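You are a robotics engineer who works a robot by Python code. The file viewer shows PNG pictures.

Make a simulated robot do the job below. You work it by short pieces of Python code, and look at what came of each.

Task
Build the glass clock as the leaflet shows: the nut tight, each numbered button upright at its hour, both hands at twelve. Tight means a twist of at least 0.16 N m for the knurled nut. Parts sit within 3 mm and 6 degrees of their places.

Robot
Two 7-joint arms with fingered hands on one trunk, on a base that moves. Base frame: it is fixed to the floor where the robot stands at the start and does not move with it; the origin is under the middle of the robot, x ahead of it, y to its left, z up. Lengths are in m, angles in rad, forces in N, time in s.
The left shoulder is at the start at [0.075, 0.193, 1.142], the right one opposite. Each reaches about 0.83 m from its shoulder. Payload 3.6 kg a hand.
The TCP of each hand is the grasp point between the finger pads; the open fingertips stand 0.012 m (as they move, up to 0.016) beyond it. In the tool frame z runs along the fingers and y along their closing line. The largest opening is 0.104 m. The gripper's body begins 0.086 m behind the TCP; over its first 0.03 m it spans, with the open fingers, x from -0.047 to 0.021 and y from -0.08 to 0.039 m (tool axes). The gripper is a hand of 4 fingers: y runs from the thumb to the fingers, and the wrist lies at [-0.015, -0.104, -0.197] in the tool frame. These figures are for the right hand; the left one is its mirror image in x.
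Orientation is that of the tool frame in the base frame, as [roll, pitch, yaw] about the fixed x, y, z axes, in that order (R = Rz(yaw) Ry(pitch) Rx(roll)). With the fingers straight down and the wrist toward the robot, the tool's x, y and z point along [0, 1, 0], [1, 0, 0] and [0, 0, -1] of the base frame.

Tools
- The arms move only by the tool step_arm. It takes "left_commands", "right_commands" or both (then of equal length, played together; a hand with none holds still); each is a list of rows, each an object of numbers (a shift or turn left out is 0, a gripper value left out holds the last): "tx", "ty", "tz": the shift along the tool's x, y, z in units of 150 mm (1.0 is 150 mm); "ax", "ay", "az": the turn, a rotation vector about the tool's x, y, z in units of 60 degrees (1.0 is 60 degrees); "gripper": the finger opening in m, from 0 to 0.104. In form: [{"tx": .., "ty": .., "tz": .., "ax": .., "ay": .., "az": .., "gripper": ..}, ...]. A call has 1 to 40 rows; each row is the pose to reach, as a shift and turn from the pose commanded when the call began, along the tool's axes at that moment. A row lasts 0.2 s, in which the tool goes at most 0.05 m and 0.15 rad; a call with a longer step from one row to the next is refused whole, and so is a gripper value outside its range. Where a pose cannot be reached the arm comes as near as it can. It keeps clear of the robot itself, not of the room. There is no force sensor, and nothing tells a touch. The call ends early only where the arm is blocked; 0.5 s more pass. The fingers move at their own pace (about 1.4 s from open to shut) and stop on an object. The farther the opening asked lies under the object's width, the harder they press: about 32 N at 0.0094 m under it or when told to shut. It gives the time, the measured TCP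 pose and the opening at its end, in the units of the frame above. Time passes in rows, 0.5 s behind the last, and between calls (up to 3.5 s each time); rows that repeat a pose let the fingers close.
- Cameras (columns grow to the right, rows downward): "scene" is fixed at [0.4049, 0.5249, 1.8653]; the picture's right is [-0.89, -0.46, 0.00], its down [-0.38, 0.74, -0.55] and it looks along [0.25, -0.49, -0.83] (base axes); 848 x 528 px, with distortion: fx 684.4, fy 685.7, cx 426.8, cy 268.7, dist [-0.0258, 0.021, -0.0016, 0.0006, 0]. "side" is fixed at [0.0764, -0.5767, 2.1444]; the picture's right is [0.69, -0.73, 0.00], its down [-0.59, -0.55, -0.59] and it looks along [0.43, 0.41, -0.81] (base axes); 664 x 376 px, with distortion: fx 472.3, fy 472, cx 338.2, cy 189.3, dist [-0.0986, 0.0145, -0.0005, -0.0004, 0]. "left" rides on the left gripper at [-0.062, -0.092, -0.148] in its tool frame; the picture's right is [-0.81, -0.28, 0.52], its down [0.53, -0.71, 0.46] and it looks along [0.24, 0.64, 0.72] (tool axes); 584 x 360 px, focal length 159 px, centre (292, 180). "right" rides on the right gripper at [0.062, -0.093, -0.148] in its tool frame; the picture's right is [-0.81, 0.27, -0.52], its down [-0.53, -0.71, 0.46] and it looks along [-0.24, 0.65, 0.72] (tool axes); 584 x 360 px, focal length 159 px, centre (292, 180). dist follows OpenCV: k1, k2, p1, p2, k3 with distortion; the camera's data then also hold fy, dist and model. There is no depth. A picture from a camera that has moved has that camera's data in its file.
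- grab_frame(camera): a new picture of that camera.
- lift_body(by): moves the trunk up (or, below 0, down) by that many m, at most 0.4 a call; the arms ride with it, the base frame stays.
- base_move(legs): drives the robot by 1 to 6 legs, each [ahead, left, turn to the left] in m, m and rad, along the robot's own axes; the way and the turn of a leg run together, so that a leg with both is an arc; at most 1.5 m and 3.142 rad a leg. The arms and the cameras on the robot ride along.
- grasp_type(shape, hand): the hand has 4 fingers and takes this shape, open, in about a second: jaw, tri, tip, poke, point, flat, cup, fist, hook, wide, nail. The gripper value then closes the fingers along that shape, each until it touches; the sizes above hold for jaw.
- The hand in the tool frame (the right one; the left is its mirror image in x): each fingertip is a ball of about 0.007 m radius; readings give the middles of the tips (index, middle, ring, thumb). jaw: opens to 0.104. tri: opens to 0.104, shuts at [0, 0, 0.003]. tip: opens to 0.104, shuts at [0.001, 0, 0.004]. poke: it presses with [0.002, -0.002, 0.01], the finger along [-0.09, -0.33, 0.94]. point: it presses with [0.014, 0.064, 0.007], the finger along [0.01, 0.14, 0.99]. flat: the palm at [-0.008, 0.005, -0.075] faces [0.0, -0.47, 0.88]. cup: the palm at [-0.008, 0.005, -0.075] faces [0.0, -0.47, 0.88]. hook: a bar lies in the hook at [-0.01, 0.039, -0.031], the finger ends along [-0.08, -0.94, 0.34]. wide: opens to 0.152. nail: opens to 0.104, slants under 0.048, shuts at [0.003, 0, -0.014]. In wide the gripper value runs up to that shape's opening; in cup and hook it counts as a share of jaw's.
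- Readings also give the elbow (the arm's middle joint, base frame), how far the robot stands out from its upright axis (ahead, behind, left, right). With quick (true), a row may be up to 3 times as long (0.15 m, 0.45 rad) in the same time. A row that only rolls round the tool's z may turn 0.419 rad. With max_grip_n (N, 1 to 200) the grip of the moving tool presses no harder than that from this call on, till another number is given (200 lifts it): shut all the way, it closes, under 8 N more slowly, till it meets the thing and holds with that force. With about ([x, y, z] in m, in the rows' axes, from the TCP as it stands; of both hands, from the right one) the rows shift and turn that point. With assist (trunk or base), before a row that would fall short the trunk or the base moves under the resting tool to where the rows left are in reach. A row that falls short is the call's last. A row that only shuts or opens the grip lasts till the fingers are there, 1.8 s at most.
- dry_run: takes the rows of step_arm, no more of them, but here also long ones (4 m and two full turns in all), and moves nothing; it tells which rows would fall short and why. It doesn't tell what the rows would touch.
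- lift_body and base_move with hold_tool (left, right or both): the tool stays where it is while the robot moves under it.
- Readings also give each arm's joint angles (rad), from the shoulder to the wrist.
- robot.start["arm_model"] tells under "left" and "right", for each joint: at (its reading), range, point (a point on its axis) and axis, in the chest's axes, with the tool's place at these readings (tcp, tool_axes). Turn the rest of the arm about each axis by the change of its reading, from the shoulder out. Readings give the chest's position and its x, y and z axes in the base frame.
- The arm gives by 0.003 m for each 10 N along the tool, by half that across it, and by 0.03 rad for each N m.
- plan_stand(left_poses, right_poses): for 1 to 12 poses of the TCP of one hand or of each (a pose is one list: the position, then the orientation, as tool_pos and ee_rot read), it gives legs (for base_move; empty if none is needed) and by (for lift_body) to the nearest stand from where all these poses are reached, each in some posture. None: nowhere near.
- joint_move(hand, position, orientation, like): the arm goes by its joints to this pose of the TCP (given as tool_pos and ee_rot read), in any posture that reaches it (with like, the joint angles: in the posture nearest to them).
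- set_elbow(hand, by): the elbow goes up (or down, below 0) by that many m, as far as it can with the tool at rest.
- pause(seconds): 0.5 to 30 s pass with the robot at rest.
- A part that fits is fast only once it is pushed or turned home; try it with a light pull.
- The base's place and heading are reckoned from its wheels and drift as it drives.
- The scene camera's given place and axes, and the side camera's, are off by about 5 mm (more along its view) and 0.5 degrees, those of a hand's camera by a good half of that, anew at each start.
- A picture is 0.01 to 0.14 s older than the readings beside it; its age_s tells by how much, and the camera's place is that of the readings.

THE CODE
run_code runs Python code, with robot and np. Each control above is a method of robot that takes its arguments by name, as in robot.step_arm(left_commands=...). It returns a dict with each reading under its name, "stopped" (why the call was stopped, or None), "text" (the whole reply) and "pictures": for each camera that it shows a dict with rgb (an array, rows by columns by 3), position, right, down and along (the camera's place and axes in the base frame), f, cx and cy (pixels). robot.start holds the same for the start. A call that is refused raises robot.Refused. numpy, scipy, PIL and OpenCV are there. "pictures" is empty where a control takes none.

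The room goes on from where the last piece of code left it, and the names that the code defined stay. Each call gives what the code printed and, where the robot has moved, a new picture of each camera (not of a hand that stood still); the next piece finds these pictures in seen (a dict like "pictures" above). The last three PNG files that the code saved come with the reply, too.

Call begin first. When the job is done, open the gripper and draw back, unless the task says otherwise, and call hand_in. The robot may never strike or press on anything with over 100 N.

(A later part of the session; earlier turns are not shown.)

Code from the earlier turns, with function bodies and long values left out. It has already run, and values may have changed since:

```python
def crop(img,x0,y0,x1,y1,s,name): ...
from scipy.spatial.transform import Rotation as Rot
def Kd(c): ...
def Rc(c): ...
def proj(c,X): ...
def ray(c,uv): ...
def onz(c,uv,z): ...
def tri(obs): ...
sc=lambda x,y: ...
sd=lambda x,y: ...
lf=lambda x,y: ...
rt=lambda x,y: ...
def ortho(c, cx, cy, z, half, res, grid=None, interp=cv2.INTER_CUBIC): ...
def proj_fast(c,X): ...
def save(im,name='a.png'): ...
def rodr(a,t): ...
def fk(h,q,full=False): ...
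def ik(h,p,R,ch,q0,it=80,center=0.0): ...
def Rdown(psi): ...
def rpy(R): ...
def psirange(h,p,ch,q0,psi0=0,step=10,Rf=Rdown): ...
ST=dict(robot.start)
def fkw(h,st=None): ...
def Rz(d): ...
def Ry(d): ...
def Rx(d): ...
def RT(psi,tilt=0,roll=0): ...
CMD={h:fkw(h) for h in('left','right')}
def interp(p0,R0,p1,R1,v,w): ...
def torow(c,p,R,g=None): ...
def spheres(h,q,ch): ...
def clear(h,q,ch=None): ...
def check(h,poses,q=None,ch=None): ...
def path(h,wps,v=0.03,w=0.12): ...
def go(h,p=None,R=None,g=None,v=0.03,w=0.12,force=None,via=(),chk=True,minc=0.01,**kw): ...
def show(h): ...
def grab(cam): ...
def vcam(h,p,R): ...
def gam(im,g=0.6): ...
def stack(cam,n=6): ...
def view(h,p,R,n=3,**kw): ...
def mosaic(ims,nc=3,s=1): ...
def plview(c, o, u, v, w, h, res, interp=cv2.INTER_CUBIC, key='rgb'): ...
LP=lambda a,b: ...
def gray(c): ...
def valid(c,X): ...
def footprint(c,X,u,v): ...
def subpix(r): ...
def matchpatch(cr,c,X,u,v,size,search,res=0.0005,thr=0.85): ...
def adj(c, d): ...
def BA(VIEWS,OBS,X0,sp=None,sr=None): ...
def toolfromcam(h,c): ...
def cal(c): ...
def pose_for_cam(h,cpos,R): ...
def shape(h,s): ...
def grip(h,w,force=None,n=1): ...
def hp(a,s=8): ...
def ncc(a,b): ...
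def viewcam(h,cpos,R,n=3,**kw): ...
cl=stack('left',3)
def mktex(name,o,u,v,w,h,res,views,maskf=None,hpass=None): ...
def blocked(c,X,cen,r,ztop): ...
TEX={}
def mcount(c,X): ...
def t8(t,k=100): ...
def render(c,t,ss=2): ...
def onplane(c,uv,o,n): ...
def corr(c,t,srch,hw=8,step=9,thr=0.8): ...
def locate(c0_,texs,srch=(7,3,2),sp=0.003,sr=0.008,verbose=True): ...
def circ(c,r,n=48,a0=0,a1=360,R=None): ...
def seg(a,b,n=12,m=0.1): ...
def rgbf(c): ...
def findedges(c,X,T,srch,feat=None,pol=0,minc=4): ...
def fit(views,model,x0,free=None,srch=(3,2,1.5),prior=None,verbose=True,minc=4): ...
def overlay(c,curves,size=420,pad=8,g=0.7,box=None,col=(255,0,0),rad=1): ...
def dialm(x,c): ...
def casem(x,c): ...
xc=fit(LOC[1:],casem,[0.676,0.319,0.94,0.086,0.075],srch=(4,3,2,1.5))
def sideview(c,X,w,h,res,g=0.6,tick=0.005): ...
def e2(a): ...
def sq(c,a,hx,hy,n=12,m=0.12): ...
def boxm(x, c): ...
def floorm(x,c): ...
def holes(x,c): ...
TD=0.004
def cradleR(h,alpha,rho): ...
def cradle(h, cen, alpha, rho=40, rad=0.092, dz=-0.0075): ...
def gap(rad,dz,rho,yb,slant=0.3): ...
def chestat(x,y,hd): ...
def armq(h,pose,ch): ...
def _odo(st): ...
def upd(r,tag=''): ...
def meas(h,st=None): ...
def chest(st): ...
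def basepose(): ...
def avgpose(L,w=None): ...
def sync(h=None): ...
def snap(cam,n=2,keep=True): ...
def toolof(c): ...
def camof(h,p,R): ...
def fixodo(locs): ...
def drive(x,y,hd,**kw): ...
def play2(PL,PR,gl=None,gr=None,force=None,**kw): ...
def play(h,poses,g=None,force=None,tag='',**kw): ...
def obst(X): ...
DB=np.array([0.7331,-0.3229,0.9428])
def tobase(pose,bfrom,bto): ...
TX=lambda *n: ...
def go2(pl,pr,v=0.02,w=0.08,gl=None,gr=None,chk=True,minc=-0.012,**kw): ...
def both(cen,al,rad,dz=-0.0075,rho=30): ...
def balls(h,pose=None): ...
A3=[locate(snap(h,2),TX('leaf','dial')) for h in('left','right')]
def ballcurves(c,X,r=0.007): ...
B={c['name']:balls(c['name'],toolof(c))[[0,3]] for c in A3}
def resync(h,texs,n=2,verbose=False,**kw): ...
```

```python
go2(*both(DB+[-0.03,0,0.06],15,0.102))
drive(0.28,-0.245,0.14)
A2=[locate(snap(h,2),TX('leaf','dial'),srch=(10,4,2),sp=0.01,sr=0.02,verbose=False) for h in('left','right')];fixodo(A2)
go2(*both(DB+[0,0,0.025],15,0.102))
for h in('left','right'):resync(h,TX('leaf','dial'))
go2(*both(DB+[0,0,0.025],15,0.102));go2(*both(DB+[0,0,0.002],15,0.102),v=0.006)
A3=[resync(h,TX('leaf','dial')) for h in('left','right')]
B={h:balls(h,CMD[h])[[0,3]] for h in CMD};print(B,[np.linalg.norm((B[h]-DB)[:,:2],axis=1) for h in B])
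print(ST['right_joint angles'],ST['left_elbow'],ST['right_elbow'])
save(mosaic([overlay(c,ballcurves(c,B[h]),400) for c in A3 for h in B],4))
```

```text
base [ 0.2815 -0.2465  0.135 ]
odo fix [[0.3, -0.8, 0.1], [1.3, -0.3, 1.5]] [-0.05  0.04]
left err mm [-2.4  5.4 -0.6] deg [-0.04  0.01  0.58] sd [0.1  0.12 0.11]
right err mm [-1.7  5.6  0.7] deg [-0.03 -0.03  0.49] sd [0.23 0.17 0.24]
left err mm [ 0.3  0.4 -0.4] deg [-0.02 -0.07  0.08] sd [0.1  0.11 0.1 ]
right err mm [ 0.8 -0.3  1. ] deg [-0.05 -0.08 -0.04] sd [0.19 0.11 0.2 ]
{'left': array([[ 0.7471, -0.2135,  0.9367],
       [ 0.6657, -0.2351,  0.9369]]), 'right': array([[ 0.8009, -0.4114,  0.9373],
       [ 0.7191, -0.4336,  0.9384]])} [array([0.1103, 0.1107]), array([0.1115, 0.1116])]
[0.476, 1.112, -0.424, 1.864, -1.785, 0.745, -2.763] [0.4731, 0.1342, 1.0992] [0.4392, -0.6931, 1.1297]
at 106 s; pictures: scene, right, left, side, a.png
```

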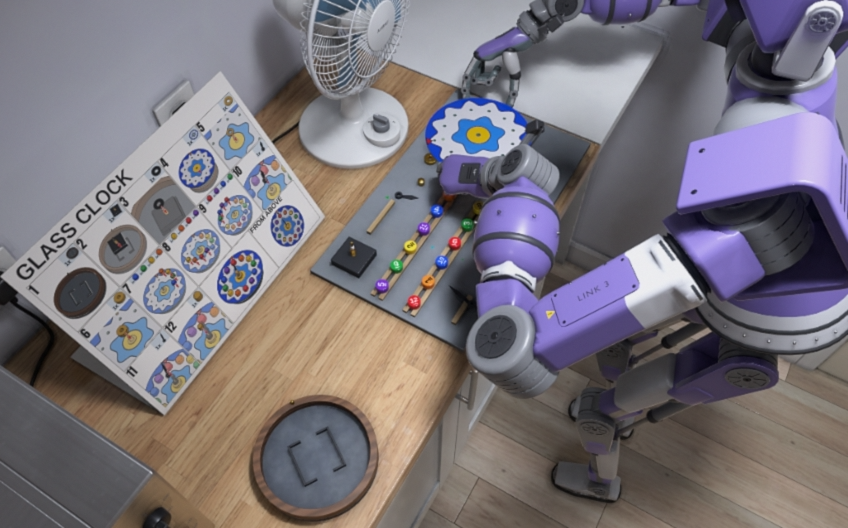

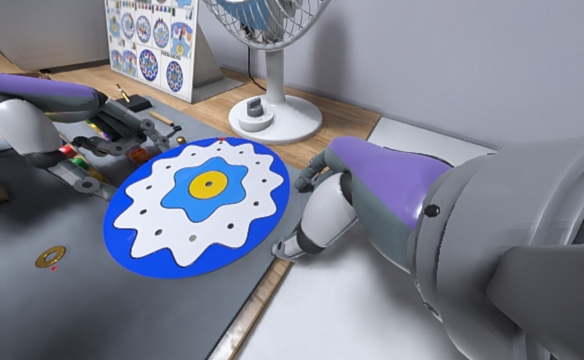

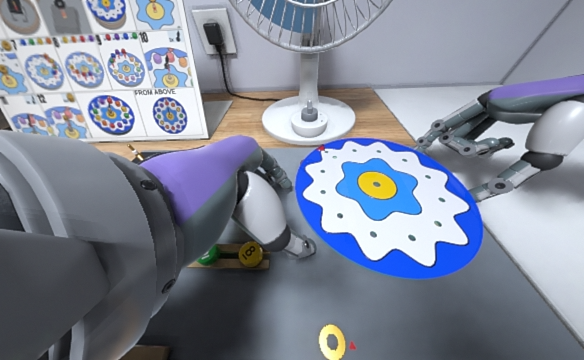

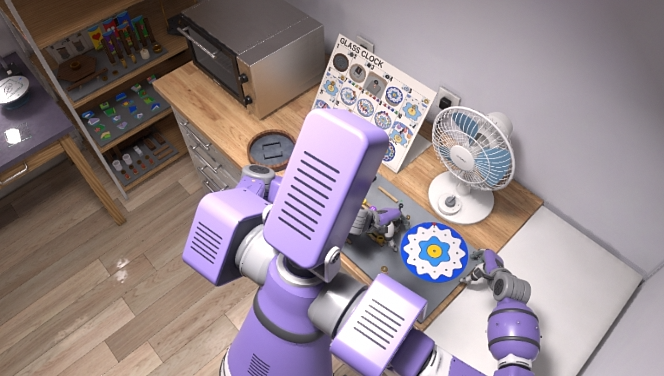

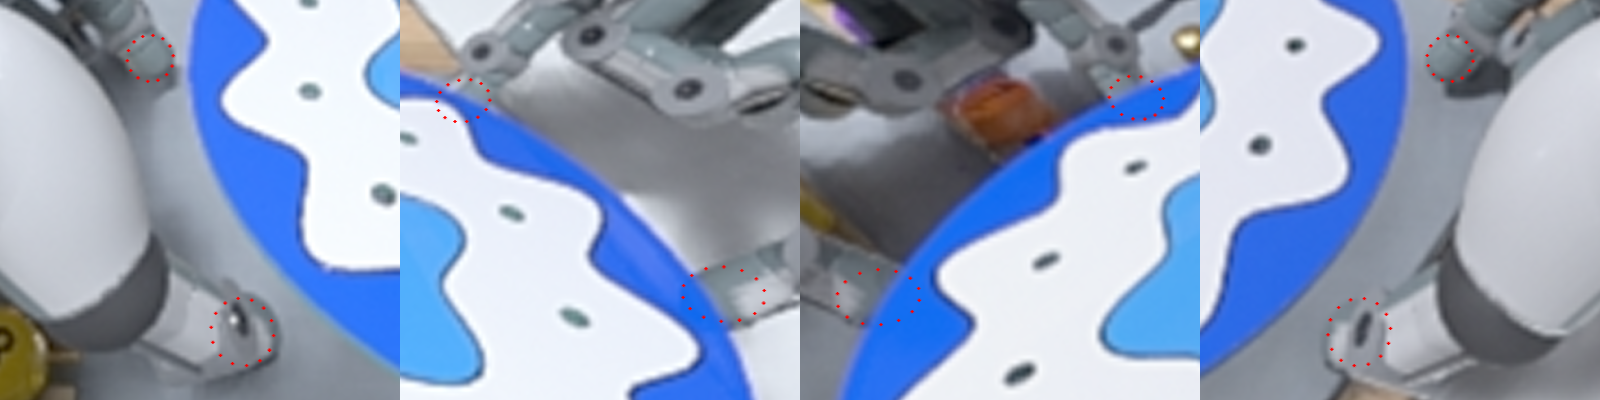

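```python
def drive(x,y,hd,texs=None,hands=('left','right'),**kw):
    b=basepose();d=Rz(-np.degrees(b[2]))@np.array([x-b[0],y-b[1],0]);th=hd-b[2]
    if abs(th)>1e-4: d=Rz(-np.degrees(th/2))@d*(th/2)/np.sin(th/2)
    r=upd(robot.base_move(legs=[[float(d[0]),float(d[1]),float(th)]],**kw))
    if texs:
        A=[locate(snap(h,2),texs,srch=(12,4,2),sp=0.01,sr=0.02,verbose=False) for h in hands];A=[c for c in A if c['ok']]
        if A: fixodo(A)
        else: print('no odo fix')
    sync();print('base',basepose());return r
DT0=np.array([0.73312,-0.32294,0.9468]);DA0=37.49
def xcam(c,M,t):
    o=dict(c);o['position']=M@np.array(c['position'])+t;A=Rc(c)@M.T;o['right'],o['down'],o['along']=A;return o
def dialpose(c,prior,srch=(7,3,2)):
    # dial pose (centre of top face, R with x toward twelve) seen from camera c
    p,R=prior;M=Rz(DA0)@R.T;c0_=xcam(c,M,DT0-M@p);c1=locate(c0_,[TEX['dial']],srch=srch,sp=0.01,sr=0.04,verbose=False)
    if not c1['ok']: return None
    M2=Rc(c).T@Rc(c1);dialpose.c=c1
    return np.array(c['position'])+M2@(DT0-c1['position']),M2@Rz(DA0)
def pstr(P_): 
    if P_ is None: return 'None'
    p,R=P_;return '%s yaw %.2f tilt %s'%(p.round(4),np.degrees(np.arctan2(R[1,0],R[0,0])),np.degrees(R[:2,2]).round(2))
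DP=(DT0.copy(),Rz(DA0))
def dstate(prior,texs=('leaf',)):
    out=[]
    for h in('left','right'):
        c=snap(h,1)
        if texs: c=locate(c,TX(*texs),verbose=False,sp=0.001,sr=0.002)
        d=dialpose(c,prior);out.append((c,d));ft=np.array(ST[h+'_fingertips'])[[0,3]]
        rel=None
        if d is not None:
            b=(balls(h,toolof(c))[[0,3]]-d[0])@d[1];rel=np.c_[np.hypot(b[:,0],b[:,1]),b[:,2]+TD]*1e3
        print(' ',h,pstr(d),'tips',(ft*1e3).round(1).ravel(),'r,dz',None if rel is None else rel.round(1).ravel())
    return out
for rad in(0.096,0.093,0.091,0.089):
    go2(*both(DB,15,rad),v=0.002);print(rad);o=dstate(DP)
```

```text
0.096
  left [ 0.7338 -0.3229  0.9463] yaw 37.59 tilt [-0.12 -0.01] tips [ -0.2  41.5   4.1   0.  -42.7   3.7] r,dz [104.8  -6.8 105.   -6.5]
  right [ 0.7336 -0.3226  0.9458] yaw 37.45 tilt [-0.02 -0.07] tips [ -1.   41.9   4.4  -0.7 -42.9   3.2] r,dz [106.  -10.  106.5  -9. ]
0.093
  left [ 0.7337 -0.3228  0.9464] yaw 37.57 tilt [-0.1  -0.05] tips [ -0.2  41.5   4.1   0.  -42.7   3.7] r,dz [102.   -8.1 102.4  -7.7]
  right [ 0.7335 -0.3228  0.9462] yaw 37.44 tilt [ 0.03 -0.07] tips [ -1.   41.9   4.4  -0.7 -42.9   3.2] r,dz [103.5 -10.2 104.4  -9.1]
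0.091
  left [ 0.7337 -0.3233  0.9464] yaw 37.76 tilt [-0.08 -0.09] tips [ -0.2  41.5   4.1   0.  -42.7   3.7] r,dz [100.8  -8.2 101.3  -7.9]
  right [ 0.7338 -0.3231  0.9461] yaw 37.65 tilt [ 0.04 -0.07] tips [ -1.   41.9   4.4  -0.7 -42.9   3.2] r,dz [101.2 -10.2 101.6  -9.2]
0.089
  left [ 0.7338 -0.3244  0.9465] yaw 37.88 tilt [-0.1  -0.07] tips [ -0.7  42.9   4.    0.9 -43.8   2.8] r,dz [100.   -7.8 102.1  -7.5]
  right [ 0.7337 -0.3243  0.9458] yaw 37.78 tilt [ 0.02 -0.19] tips [ -1.   41.9   4.4  -0.7 -42.9   3.2] r,dz [98.7 -9.9 99.4 -8.8]
at 109 s; pictures: scene, right, left, side
```

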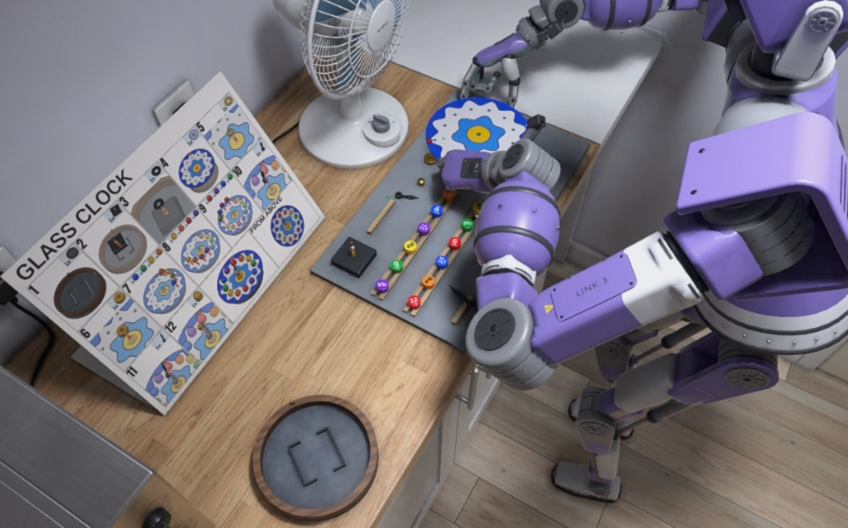

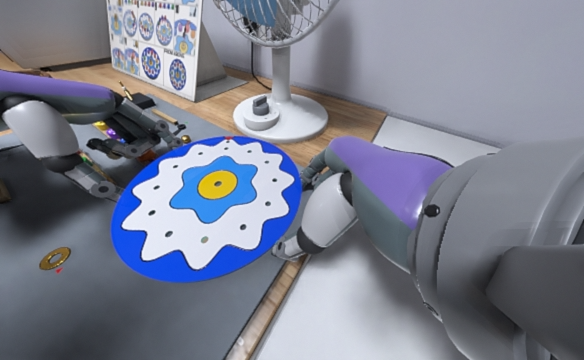

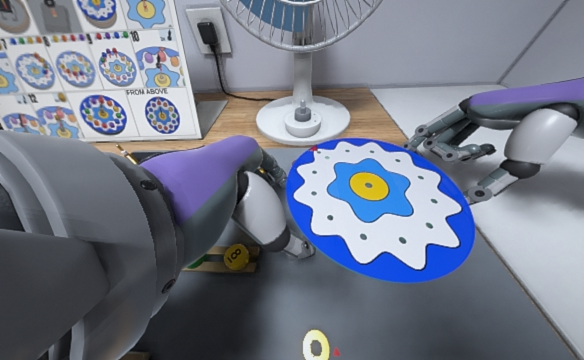

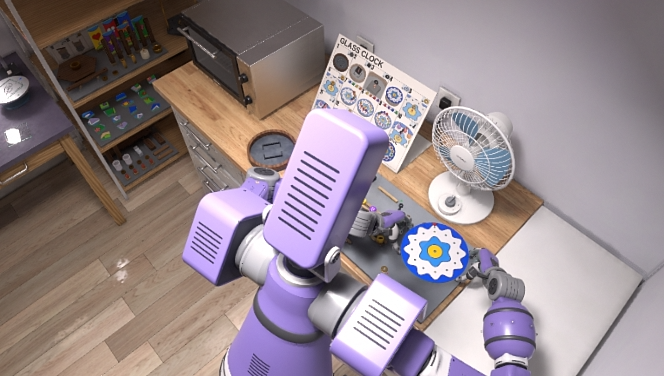

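```python
def shift2(dl,dr,v=0.002): return go2((CMD['left'][0]+dl,CMD['left'][1]),(CMD['right'][0]+dr,CMD['right'][1]),v=v,chk=False)
def rhat(al): return e2(np.radians(al+90))
r_=rhat(15);Z=np.array([0,0,1.])
shift2(-0.001*r_,0.001*r_+0.0015*Z);o=dstate(DP)
for k in range(2):
    shift2(0.003*Z,0.003*Z);print('lift');o=dstate(o[0][1])
```

```text
left [ 0.7322 -0.3259  0.9472] yaw 38.84 tilt [ 0.19 -0.18] tips [ -0.3  34.8   3.4   2.1 -35.5   3.1] r,dz [98.6 -8.1 99.3 -9.3]
  right [ 0.7319 -0.3262  0.9469] yaw 38.72 tilt [ 0.22 -0.18] tips [ -1.   41.9   4.4  -2.2 -43.7   3.6] r,dz [98.3 -9.4 98.7 -9.6]
lift
  left [ 0.7303 -0.3248  0.9508] yaw 39.76 tilt [ 0.22 -0.02] tips [ -0.1  39.6   4.3   1.9 -41.6   3.1] r,dz [99.5 -9.  99.3 -9.4]
  right [ 0.7299 -0.3248  0.9503] yaw 39.60 tilt [ 0.31 -0.13] tips [  0.6  38.1   4.3  -1.8 -38.7   3.4] r,dz [ 97.   -9.4  96.8 -10.1]
lift
  left [ 0.7299 -0.325   0.9533] yaw 40.12 tilt [0.65 0.43] tips [ -0.3  41.4   3.8   3.1 -42.    1.6] r,dz [100.2  -7.5 100.7  -8.5]
  right [ 0.7296 -0.3253  0.953 ] yaw 40.11 tilt [0.75 0.27] tips [ -0.4  41.6   4.   -2.1 -40.9   3.5] r,dz [ 99.1  -8.7  97.3 -10.2]
at 112 s; pictures: scene, right, left, side
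```

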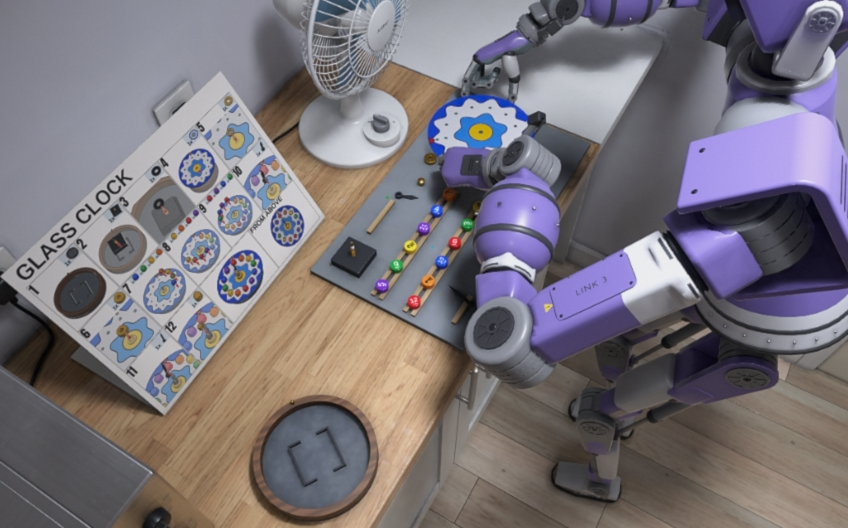

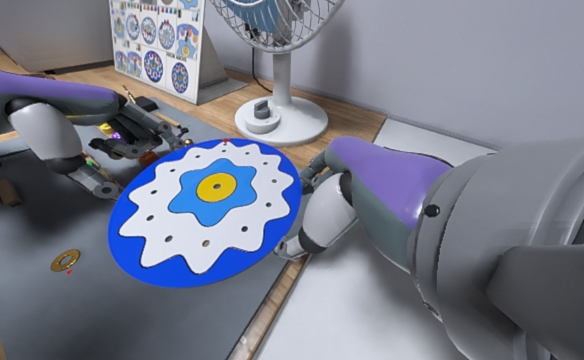

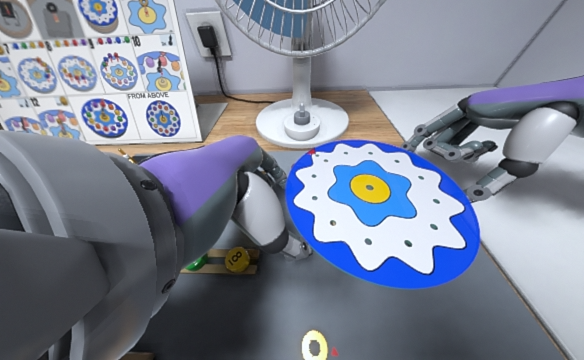

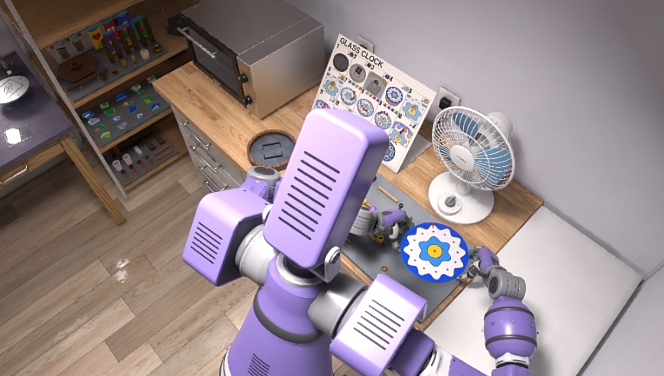

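```python
for k in range(4):
    upd(robot.pause(seconds=[0.5,0.7,2,5][k]));print(ST['t'],ST['left_grip_width'],ST['right_grip_width']);o=dstate(o[0][1])
```

```text
112.1 0.067 0.0661
  left [ 0.7303 -0.325   0.9535] yaw 40.17 tilt [0.89 0.4 ] tips [ -0.3  41.4   3.8   3.1 -42.    1.6] r,dz [100.1  -7.3 100.7  -8.6]
  right [ 0.7299 -0.3254  0.9533] yaw 40.18 tilt [0.94 0.29] tips [ -0.4  41.6   4.   -2.1 -40.9   3.5] r,dz [ 98.9  -8.4  97.  -10.3]
112.8 0.067 0.0667
  left [ 0.7301 -0.3251  0.9535] yaw 40.09 tilt [1.02 0.42] tips [ -0.3  41.4   3.8   3.1 -42.    1.6] r,dz [100.2  -7.1 100.6  -8.6]
  right [ 0.7296 -0.3256  0.9534] yaw 40.05 tilt [1.07 0.33] tips [ -0.4  41.6   4.   -2.5 -42.    2.9] r,dz [ 99.   -8.2  97.8 -10. ]
114.8 0.067 0.0667
  left [ 0.7301 -0.3251  0.9534] yaw 40.07 tilt [1.06 0.45] tips [ -0.3  41.4   3.8   3.1 -42.    1.6] r,dz [100.3  -7.  100.7  -8.6]
  right [ 0.7296 -0.3256  0.9533] yaw 40.05 tilt [1.11 0.37] tips [ -0.4  41.6   4.   -2.5 -42.    2.9] r,dz [ 99.1  -8.2  97.8 -10.1]
119.8 0.067 0.0667
  left [ 0.7301 -0.3251  0.9534] yaw 40.08 tilt [1.08 0.44] tips [ -0.3  41.4   3.8   3.1 -42.    1.6] r,dz [100.3  -7.  100.7  -8.6]
  right [ 0.7296 -0.3256  0.9533] yaw 40.04 tilt [1.14 0.38] tips [ -0.4  41.6   4.   -2.5 -42.    2.9] r,dz [ 99.1  -8.2  97.8 -10.1]
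at 120 s; pictures: scene, side
```

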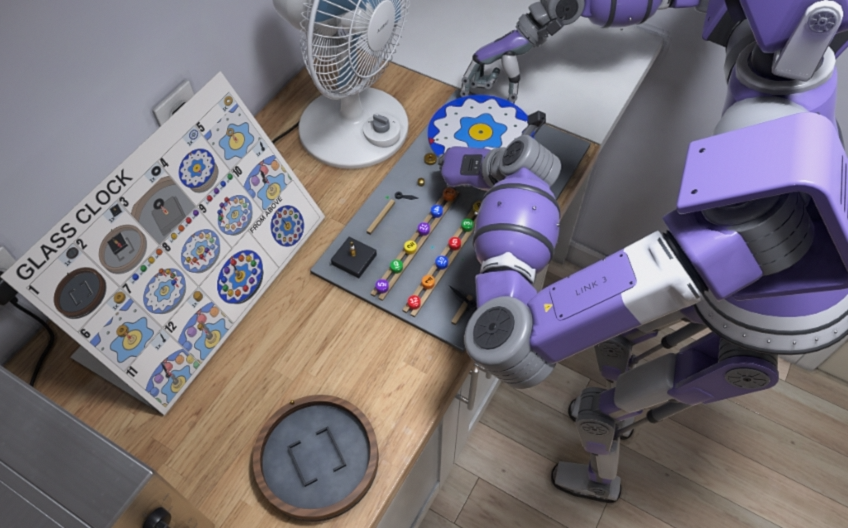

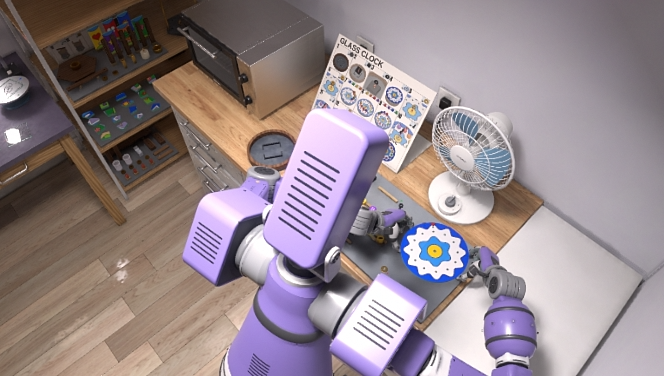

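```python
shift2(-0.001*r_,0.001*r_);upd(robot.pause(seconds=1.5));o=dstate(o[0][1])
def liftd(dz,v=0.006):
    global o
    p,R=o[0][1];shift2(dz*Z,dz*Z,v);o=dstate((p+dz*Z,R))
liftd(0.012,0.003)
bb=balls('left')[[0,3],2].tolist()+balls('right')[[0,3],2].tolist();print(np.array(bb)-o[0][1][0][2])
if max(bb)-o[0][1][0][2]<-0.008: liftd(0.05)
for al,b in((15,(0.226,0.398,0.135)),(20,(0.235,0.358,0.222))):
    print([clear(h,ST[h+'_joint angles'],chestat(*b))[0] for h in('left','right')])
```

```text
left [ 0.7307 -0.3249  0.9534] yaw 40.18 tilt [1.03 0.66] tips [ -0.3  41.4   3.8   3.1 -42.    1.6] r,dz [ 99.9  -7.1 100.3  -8.7]
  right [ 0.7302 -0.325   0.9535] yaw 40.18 tilt [1.17 0.56] tips [ -1.2  41.8   4.5  -2.5 -42.    2.9] r,dz [ 99.2  -8.9  97.3 -10.1]
  left [ 0.7311 -0.3249  0.9655] yaw 40.03 tilt [1.01 0.51] tips [ -0.3  41.4   3.8   3.1 -42.    1.6] r,dz [99.7 -7.2 99.8 -8.8]
  right [ 0.731  -0.325   0.9655] yaw 39.96 tilt [1.15 0.45] tips [ -1.2  41.8   4.5  -2.5 -42.    2.9] r,dz [ 98.6  -9.1  96.9 -10.3]
[-0.0134 -0.0135 -0.0151 -0.0144]
  left [ 0.7294 -0.3252  1.0148] yaw 39.56 tilt [1.39 0.5 ] tips [ -0.3  41.4   3.8   3.  -43.    2.9] r,dz [100.3  -6.9  99.1 -10.1]
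  right [ 0.7298 -0.3253  1.0148] yaw 39.55 tilt [1.43 0.43] tips [ -0.8  41.5   3.7  -2.5 -42.    2.9] r,dz [ 98.3  -7.8  97.5 -10.3]
[(0.022, 'oven/fing'), (0.065, 'case/fing')]
[(0.022, 'oven/fing'), (0.069, 'case/fing')]
at 125 s; pictures: scene, right, left, side
```

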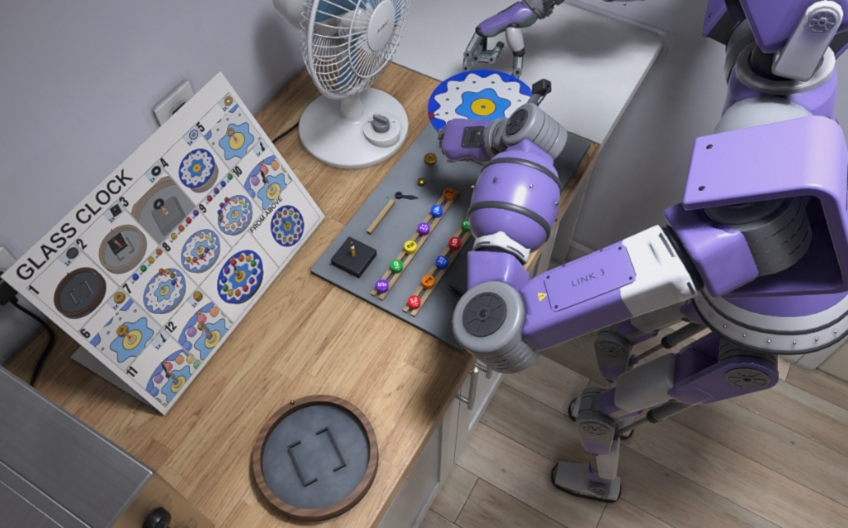

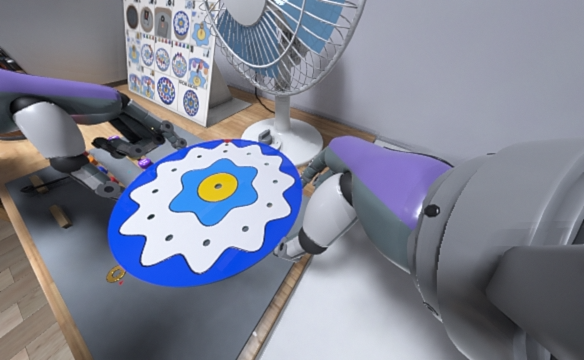

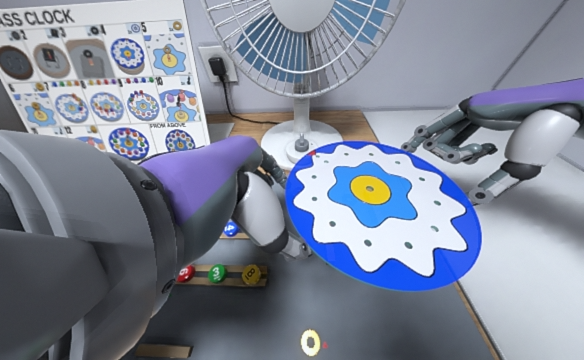

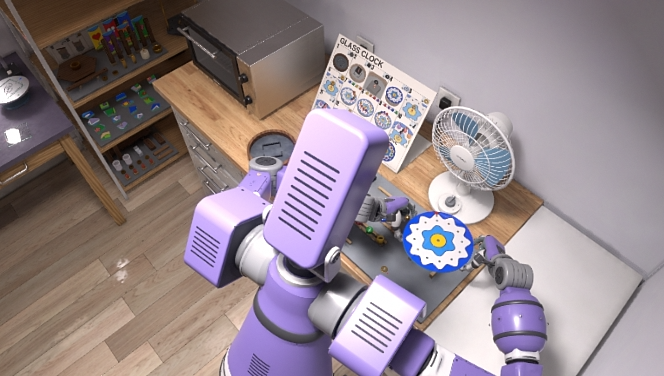

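```python
def relpose(P_,h): 
    p,R=meas(h);return R.T@(P_[0]-p),R.T@P_[1]
def frompose(rel,h):
    p,R=meas(h);return p+R@rel[0],R@rel[1]
REL=relpose(o[0][1],'left')
b=basepose();DREL=Rz(-np.degrees(b[2]))@(o[0][1][0]-np.r_[b[:2],0]);print(DREL)
def basefor(xy,hd): return (np.array(xy)-(Rz(np.degrees(hd))@DREL)[:2]).tolist()+[hd]
drive(*basefor([0.68,-0.30],0.135));o=dstate(frompose(REL,'left'))
d=relpose(o[0][1],'left')[0]-REL[0];print(d*1e3)
if np.linalg.norm(d)<0.004:
    drive(*basefor([0.66,0.10],0.17),texs=TX('leaf'));o=dstate(frompose(REL,'left'));print((relpose(o[0][1],'left')[0]-REL[0])*1e3)
```

```text
[ 0.4323 -0.1375  1.0148]
base [ 0.2347 -0.2215  0.1339]
  left [ 0.6821 -0.3004  1.0148] yaw 39.72 tilt [1.45 0.58] tips [ -0.3  41.4   3.8   3.  -43.    2.9] r,dz [100.2  -6.9  99.2 -10.2]
  right [ 0.6824 -0.3002  1.0148] yaw 39.71 tilt [1.4  0.58] tips [ -0.8  41.5   3.7  -2.5 -42.    2.9] r,dz [ 98.3  -8.   97.3 -10.5]
[ 1.0948 -0.1941 -1.8054]
odo fix [[-2.9, 2.4, -0.3], [-1.7, 3.7, -0.2]] [ 0.08 -0.02]
base [0.2101 0.161  0.1625]
  left [0.6607 0.0943 1.0151] yaw 41.34 tilt [1.51 0.53] tips [ -0.3  41.4   3.8   3.  -43.    2.9] r,dz [100.2  -6.9  99.1 -10.2]
  right [0.6616 0.0951 1.0145] yaw 41.17 tilt [1.42 0.69] tips [ -0.8  41.5   3.7  -2.5 -42.    2.9] r,dz [ 98.3  -8.4  97.1 -11. ]
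[-0.1034 -0.9808 -0.8131]
at 131 s; pictures: scene, right, left, side
```

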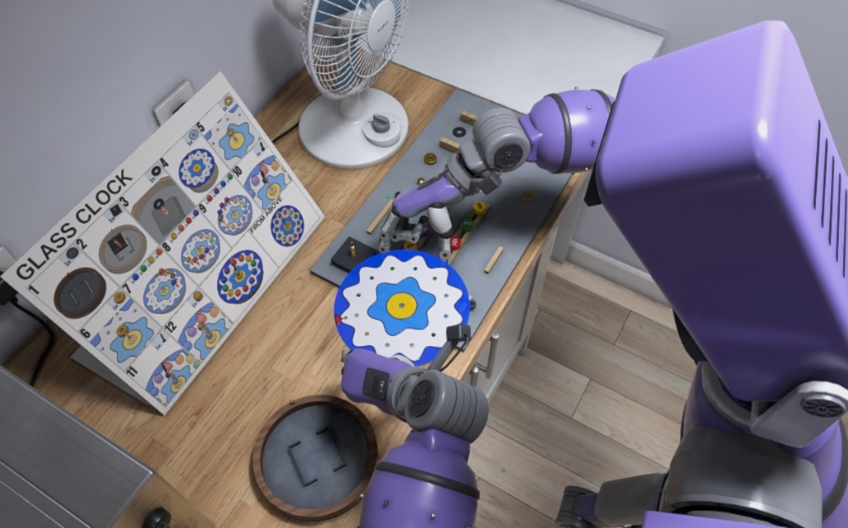

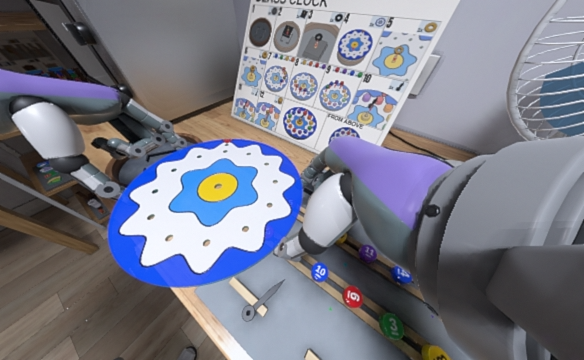

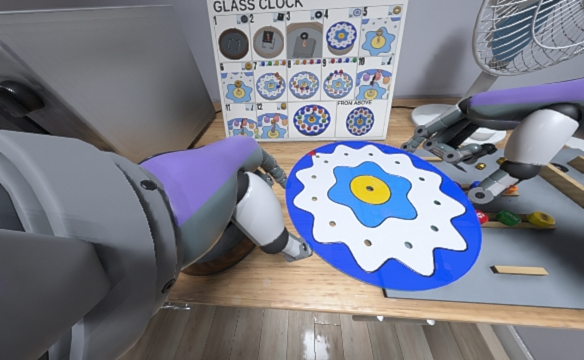

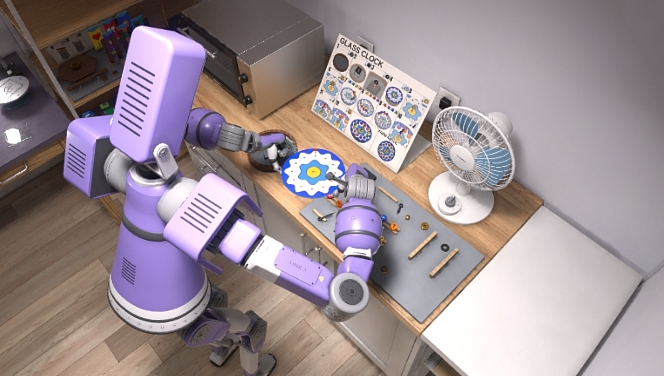

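```python
SWASH=snap('scene',3)
drive(*basefor([0.668,0.285],0.17),texs=TX('leaf'));o=dstate(frompose(REL,'left'))
print([clear(h,ST[h+'_joint angles'])[0] for h in('left','right')])
c=o[1][0];crop(gam(c['rgb']),0,20,260,240,4,'a.png')
```

```text
odo fix [[0.9, 2.5, 0.4], [1.9, 2.7, -0.7]] [-0.06  0.08]
base [0.2176 0.3495 0.1766]
  left [0.6692 0.2856 1.0143] yaw 41.75 tilt [1.66 0.58] tips [ -0.3  41.4   3.8   3.  -43.    2.9] r,dz [100.6  -6.5  99.5 -10. ]
  right [0.6702 0.2858 1.0138] yaw 41.64 tilt [1.57 0.53] tips [ -0.8  41.5   3.7  -1.3 -41.1   3.2] r,dz [ 98.5  -7.9  96.1 -10.3]
[(0.046, 'oven/fing'), (0.076, 'case/fing')]
at 133 s; pictures: scene, right, left, side, a.png
```

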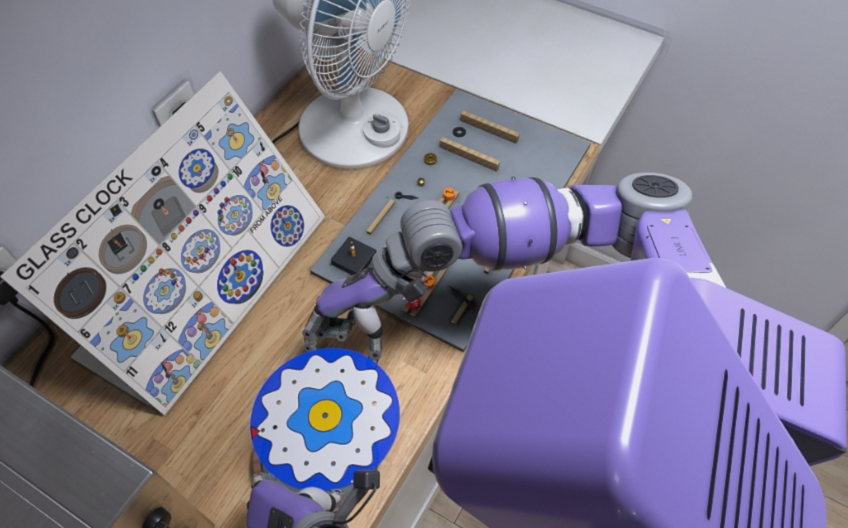

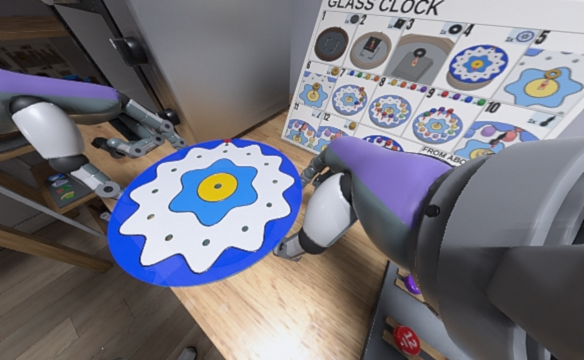

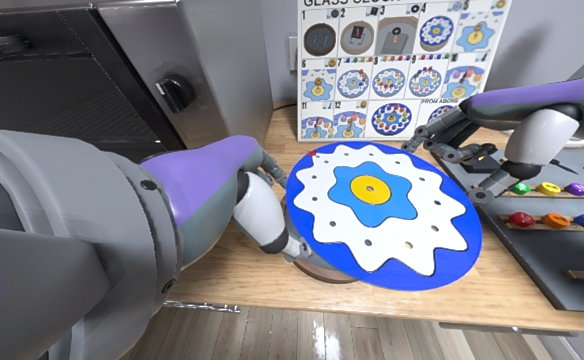

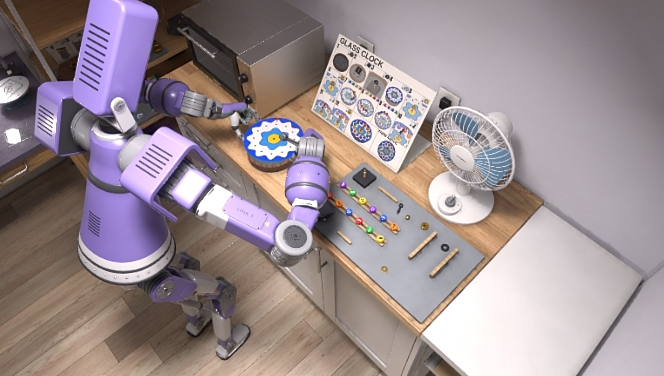

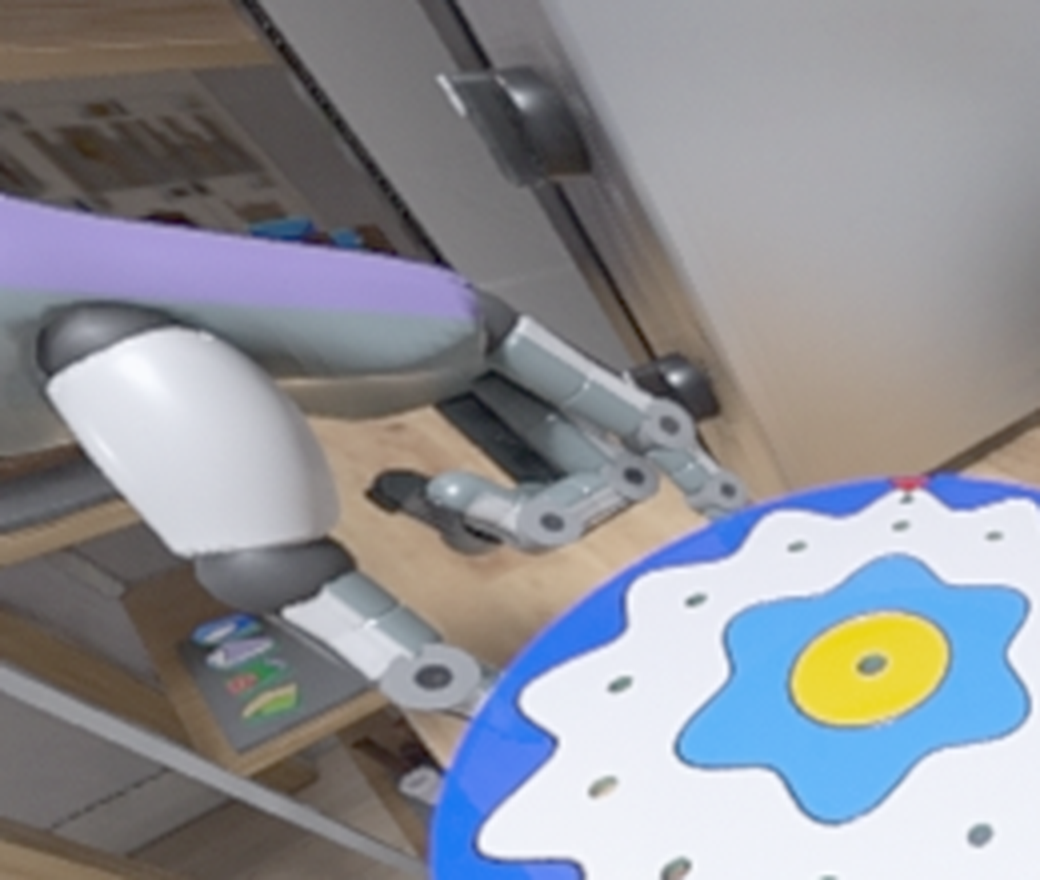

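```python
cL,cR_2=o[0][0],o[1][0]
print('knob1',tri([(cL,np.array([160,84.])),(cR_2,np.array([110.5,39.]))]))
print('knob2',tri([(cR_2,np.array([158.,113.])),(cal(cl),np.array([337,251.]))]))
p,R=meas('left');print('knuckles',[(p+R@np.array(v)).round(3) for v in([0,0.062,-0.03],[0.03,0.045,-0.03],[0.04,0.042,-0.09])])
def movedial(P0,P1,v=0.005,w=0.02):
    M=P1[1]@P0[1].T;f=lambda h:(P1[0]+M@(CMD[h][0]-P0[0]),M@CMD[h][1]);return go2(f('left'),f('right'),v=v,w=w,chk=False)
def dmean(o): return avgpose([x[1] for x in o if x[1] is not None])
def yawof(R): return np.degrees(np.arctan2(R[1,0],R[0,0]))
P0=dmean(o);P1=(np.array([0.669,0.305,0.975]),Rz(yawof(P0[1])))
movedial(P0,P1);o=dstate(P1,('leaf','counter'))
```

```text
knob1 (array([0.7171, 0.496 , 1.1157]), [array([-0.2, -0.5]), array([0.2, 0.4])])
knob2 (array([0.7186, 0.4979, 1.0168]), [array([-1. ,  0.5]), array([ 0.1, -0.9])])
knuckles [array([0.703, 0.407, 1.031]), array([0.679, 0.427, 1.015]), array([0.665, 0.463, 1.062])]
  left [0.6691 0.3056 0.9743] yaw 41.33 tilt [0.81 0.67] tips [ -0.3  41.4   3.8   1.9 -42.8   2.1] r,dz [101.2  -5.2  99.4  -8.7]
  right [0.6699 0.3056 0.9736] yaw 41.39 tilt [0.6  0.54] tips [ -0.8  41.5   3.7  -0.8 -43.3   2.5] r,dz [98.5 -7.4 97.4 -9.8]
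at 135 s; pictures: scene, right, left, side
```

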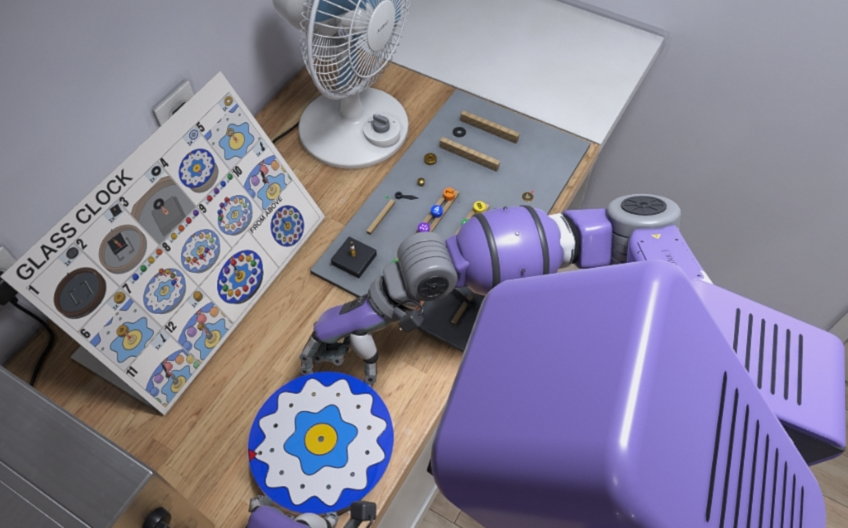

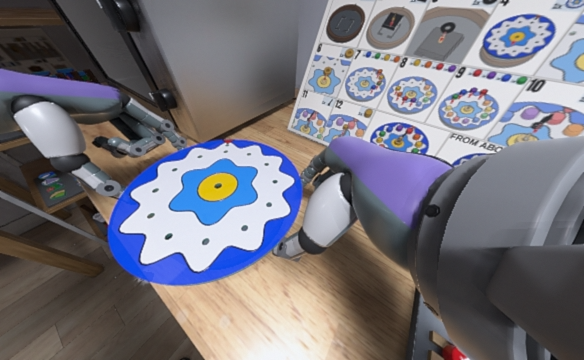

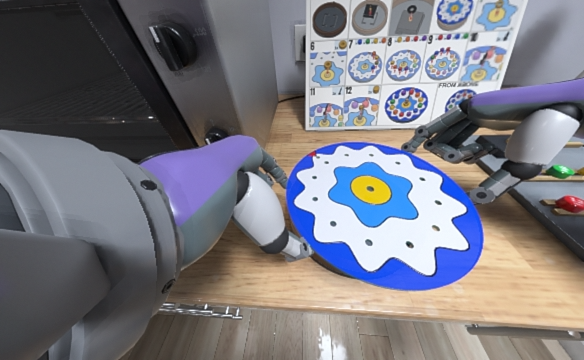

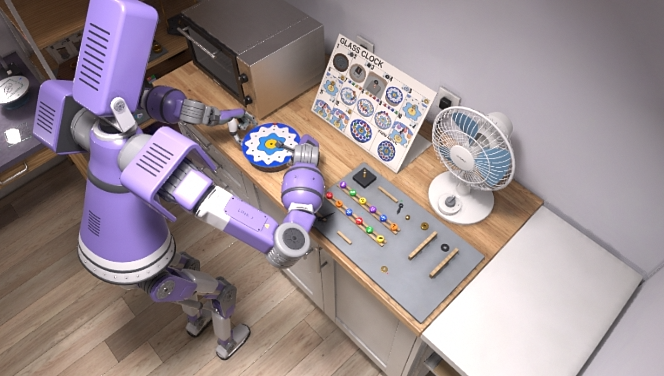

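```python
_obst2=obst
def obst(X):
    X=np.atleast_2d(X);out=_obst2(X)
    out['oven']=np.minimum(out['oven'],np.min([np.linalg.norm(X-k,axis=1)-0.022 for k in([0.735,0.497,1.017],[0.735,0.496,1.116])],0));return out
al=17;r_=rhat(al)
shift2(-0.0012*r_,0.0012*r_);upd(robot.pause(seconds=1));o=dstate(dmean(o),('leaf','counter'))
CC=xc[:3].copy()
tl=Rot.from_rotvec(np.radians(3.1)*e2(np.radians(-125))).as_matrix();print(tl[:,2])
for z in(0.968,0.955):
    P0=dmean(o);P1=(np.r_[CC[:2],z],tl@Rz(yawof(P0[1])))
    movedial(P0,P1,v=0.004);o=dstate(P1,('leaf','counter'))
```

```text
left [0.6692 0.3056 0.9748] yaw 41.48 tilt [0.45 0.76] tips [ -0.3  41.4   3.8   2.3 -43.6   2.2] r,dz [100.5  -5.4  99.5  -8.6]
  right [0.6695 0.3058 0.975 ] yaw 41.56 tilt [0.54 0.64] tips [ -0.8  41.5   3.7  -0.8 -43.3   2.5] r,dz [ 98.1  -7.4  96.6 -10.1]
[-0.0443  0.031   0.9985]
  left [0.6758 0.3176 0.9682] yaw 41.48 tilt [-2.33  1.85] tips [ -0.3  41.4   3.8   2.3 -43.6   2.2] r,dz [100.5  -5.4  99.1  -8.8]
  right [0.676  0.3178 0.9687] yaw 41.49 tilt [-2.2   1.77] tips [ -0.8  41.5   3.7  -0.8 -43.3   2.5] r,dz [ 98.   -7.4  96.4 -10.1]
  left [0.6759 0.3176 0.9548] yaw 41.73 tilt [-2.82  1.52] tips [  1.   40.3   4.4   2.3 -43.6   2.2] r,dz [100.5  -6.7  99.3  -8.9]
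  right [0.6762 0.318  0.9554] yaw 41.70 tilt [-2.65  1.46] tips [ -0.8  41.5   3.7  -0.8 -43.3   2.5] r,dz [ 98.1  -7.5  96.1 -10.1]
at 139 s; pictures: scene, right, left, side
```

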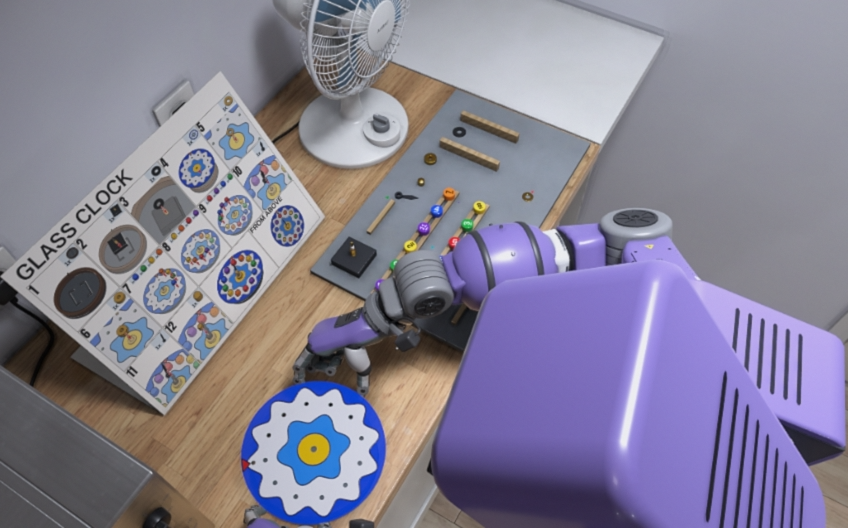

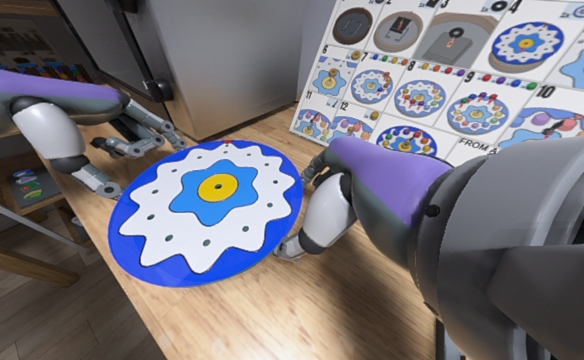

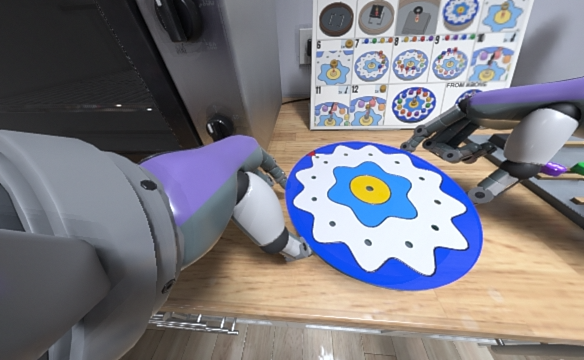

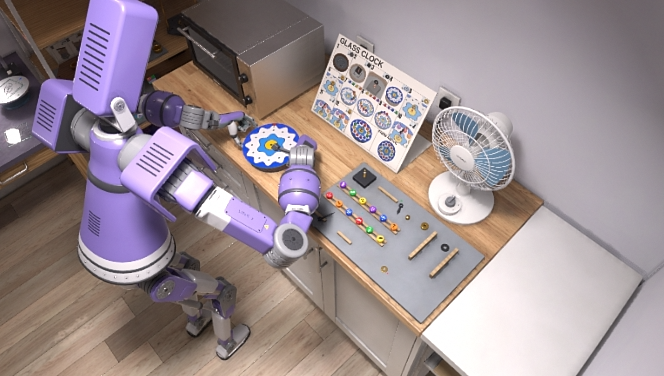

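```python
for k in range(4):
    liftd(-0.0022,0.001)
for k in range(2):
    shift2(0.002*r_-0.0005*Z,-0.002*r_-0.0005*Z,0.001);o=dstate(dmean(o))
```

```text
left [0.6765 0.3168 0.9523] yaw 41.77 tilt [-2.89  1.72] tips [  1.   40.3   4.4   3.2 -42.1   3. ] r,dz [100.6  -6.5  99.2  -9.8]
  right [0.6773 0.317  0.952 ] yaw 41.75 tilt [-2.87  1.69] tips [ -0.8  41.5   3.7  -1.8 -42.7   3.5] r,dz [ 98.1  -7.6  96.1 -11.5]
  left [0.6765 0.3173 0.9502] yaw 41.81 tilt [-2.75  1.56] tips [  1.   40.3   4.4   3.2 -42.1   3. ] r,dz [100.6  -6.5  99.3  -9.8]
  right [0.6772 0.3175 0.9498] yaw 41.85 tilt [-2.72  1.51] tips [ -0.8  41.5   3.7  -1.8 -42.7   3.5] r,dz [ 98.3  -7.4  96.2 -11.4]
  left [0.6767 0.3172 0.9486] yaw 41.76 tilt [-2.66  2.  ] tips [  1.   40.3   4.4   3.2 -42.1   3. ] r,dz [100.5  -6.8  99.  -10.4]
  right [0.6775 0.3174 0.9483] yaw 41.73 tilt [-2.63  2.03] tips [ -0.8  41.5   3.7  -1.8 -42.7   3.5] r,dz [ 98.1  -7.5  95.9 -11.8]
  left [0.6765 0.3173 0.948 ] yaw 41.90 tilt [-2.02  1.95] tips [  1.   40.3   4.4   1.9 -42.5   3.4] r,dz [100.1  -7.2  97.9 -11.3]
  right [0.6773 0.3173 0.9475] yaw 41.94 tilt [-2.11  1.94] tips [ -0.8  41.5   3.7  -1.5 -43.2   3. ] r,dz [ 98.2  -7.6  95.8 -12. ]
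  left [0.6765 0.3173 0.9478] yaw 41.98 tilt [-2.13  1.84] tips [  0.1  41.5   4.4   0.3 -41.7   2.8] r,dz [101.2  -7.8  98.3 -10.9]
  right [0.6773 0.3173 0.9474] yaw 41.92 tilt [-2.23  1.82] tips [ -0.2  42.2   4.1   0.2 -42.6   3. ] r,dz [ 99.   -9.2  95.1 -12.7]
  left [0.6767 0.3173 0.9478] yaw 41.99 tilt [-2.74  1.17] tips [  0.1  41.5   4.4  -1.2 -42.9   2.5] r,dz [102.9  -9.9  99.1 -11. ]
  right [0.6773 0.3173 0.9473] yaw 42.00 tilt [-2.67  1.09] tips [ -0.2  42.2   4.1   0.2 -42.6   3. ] r,dz [100.4  -9.4  97.5 -11.8]
at 145 s; pictures: scene, right, left, side
```

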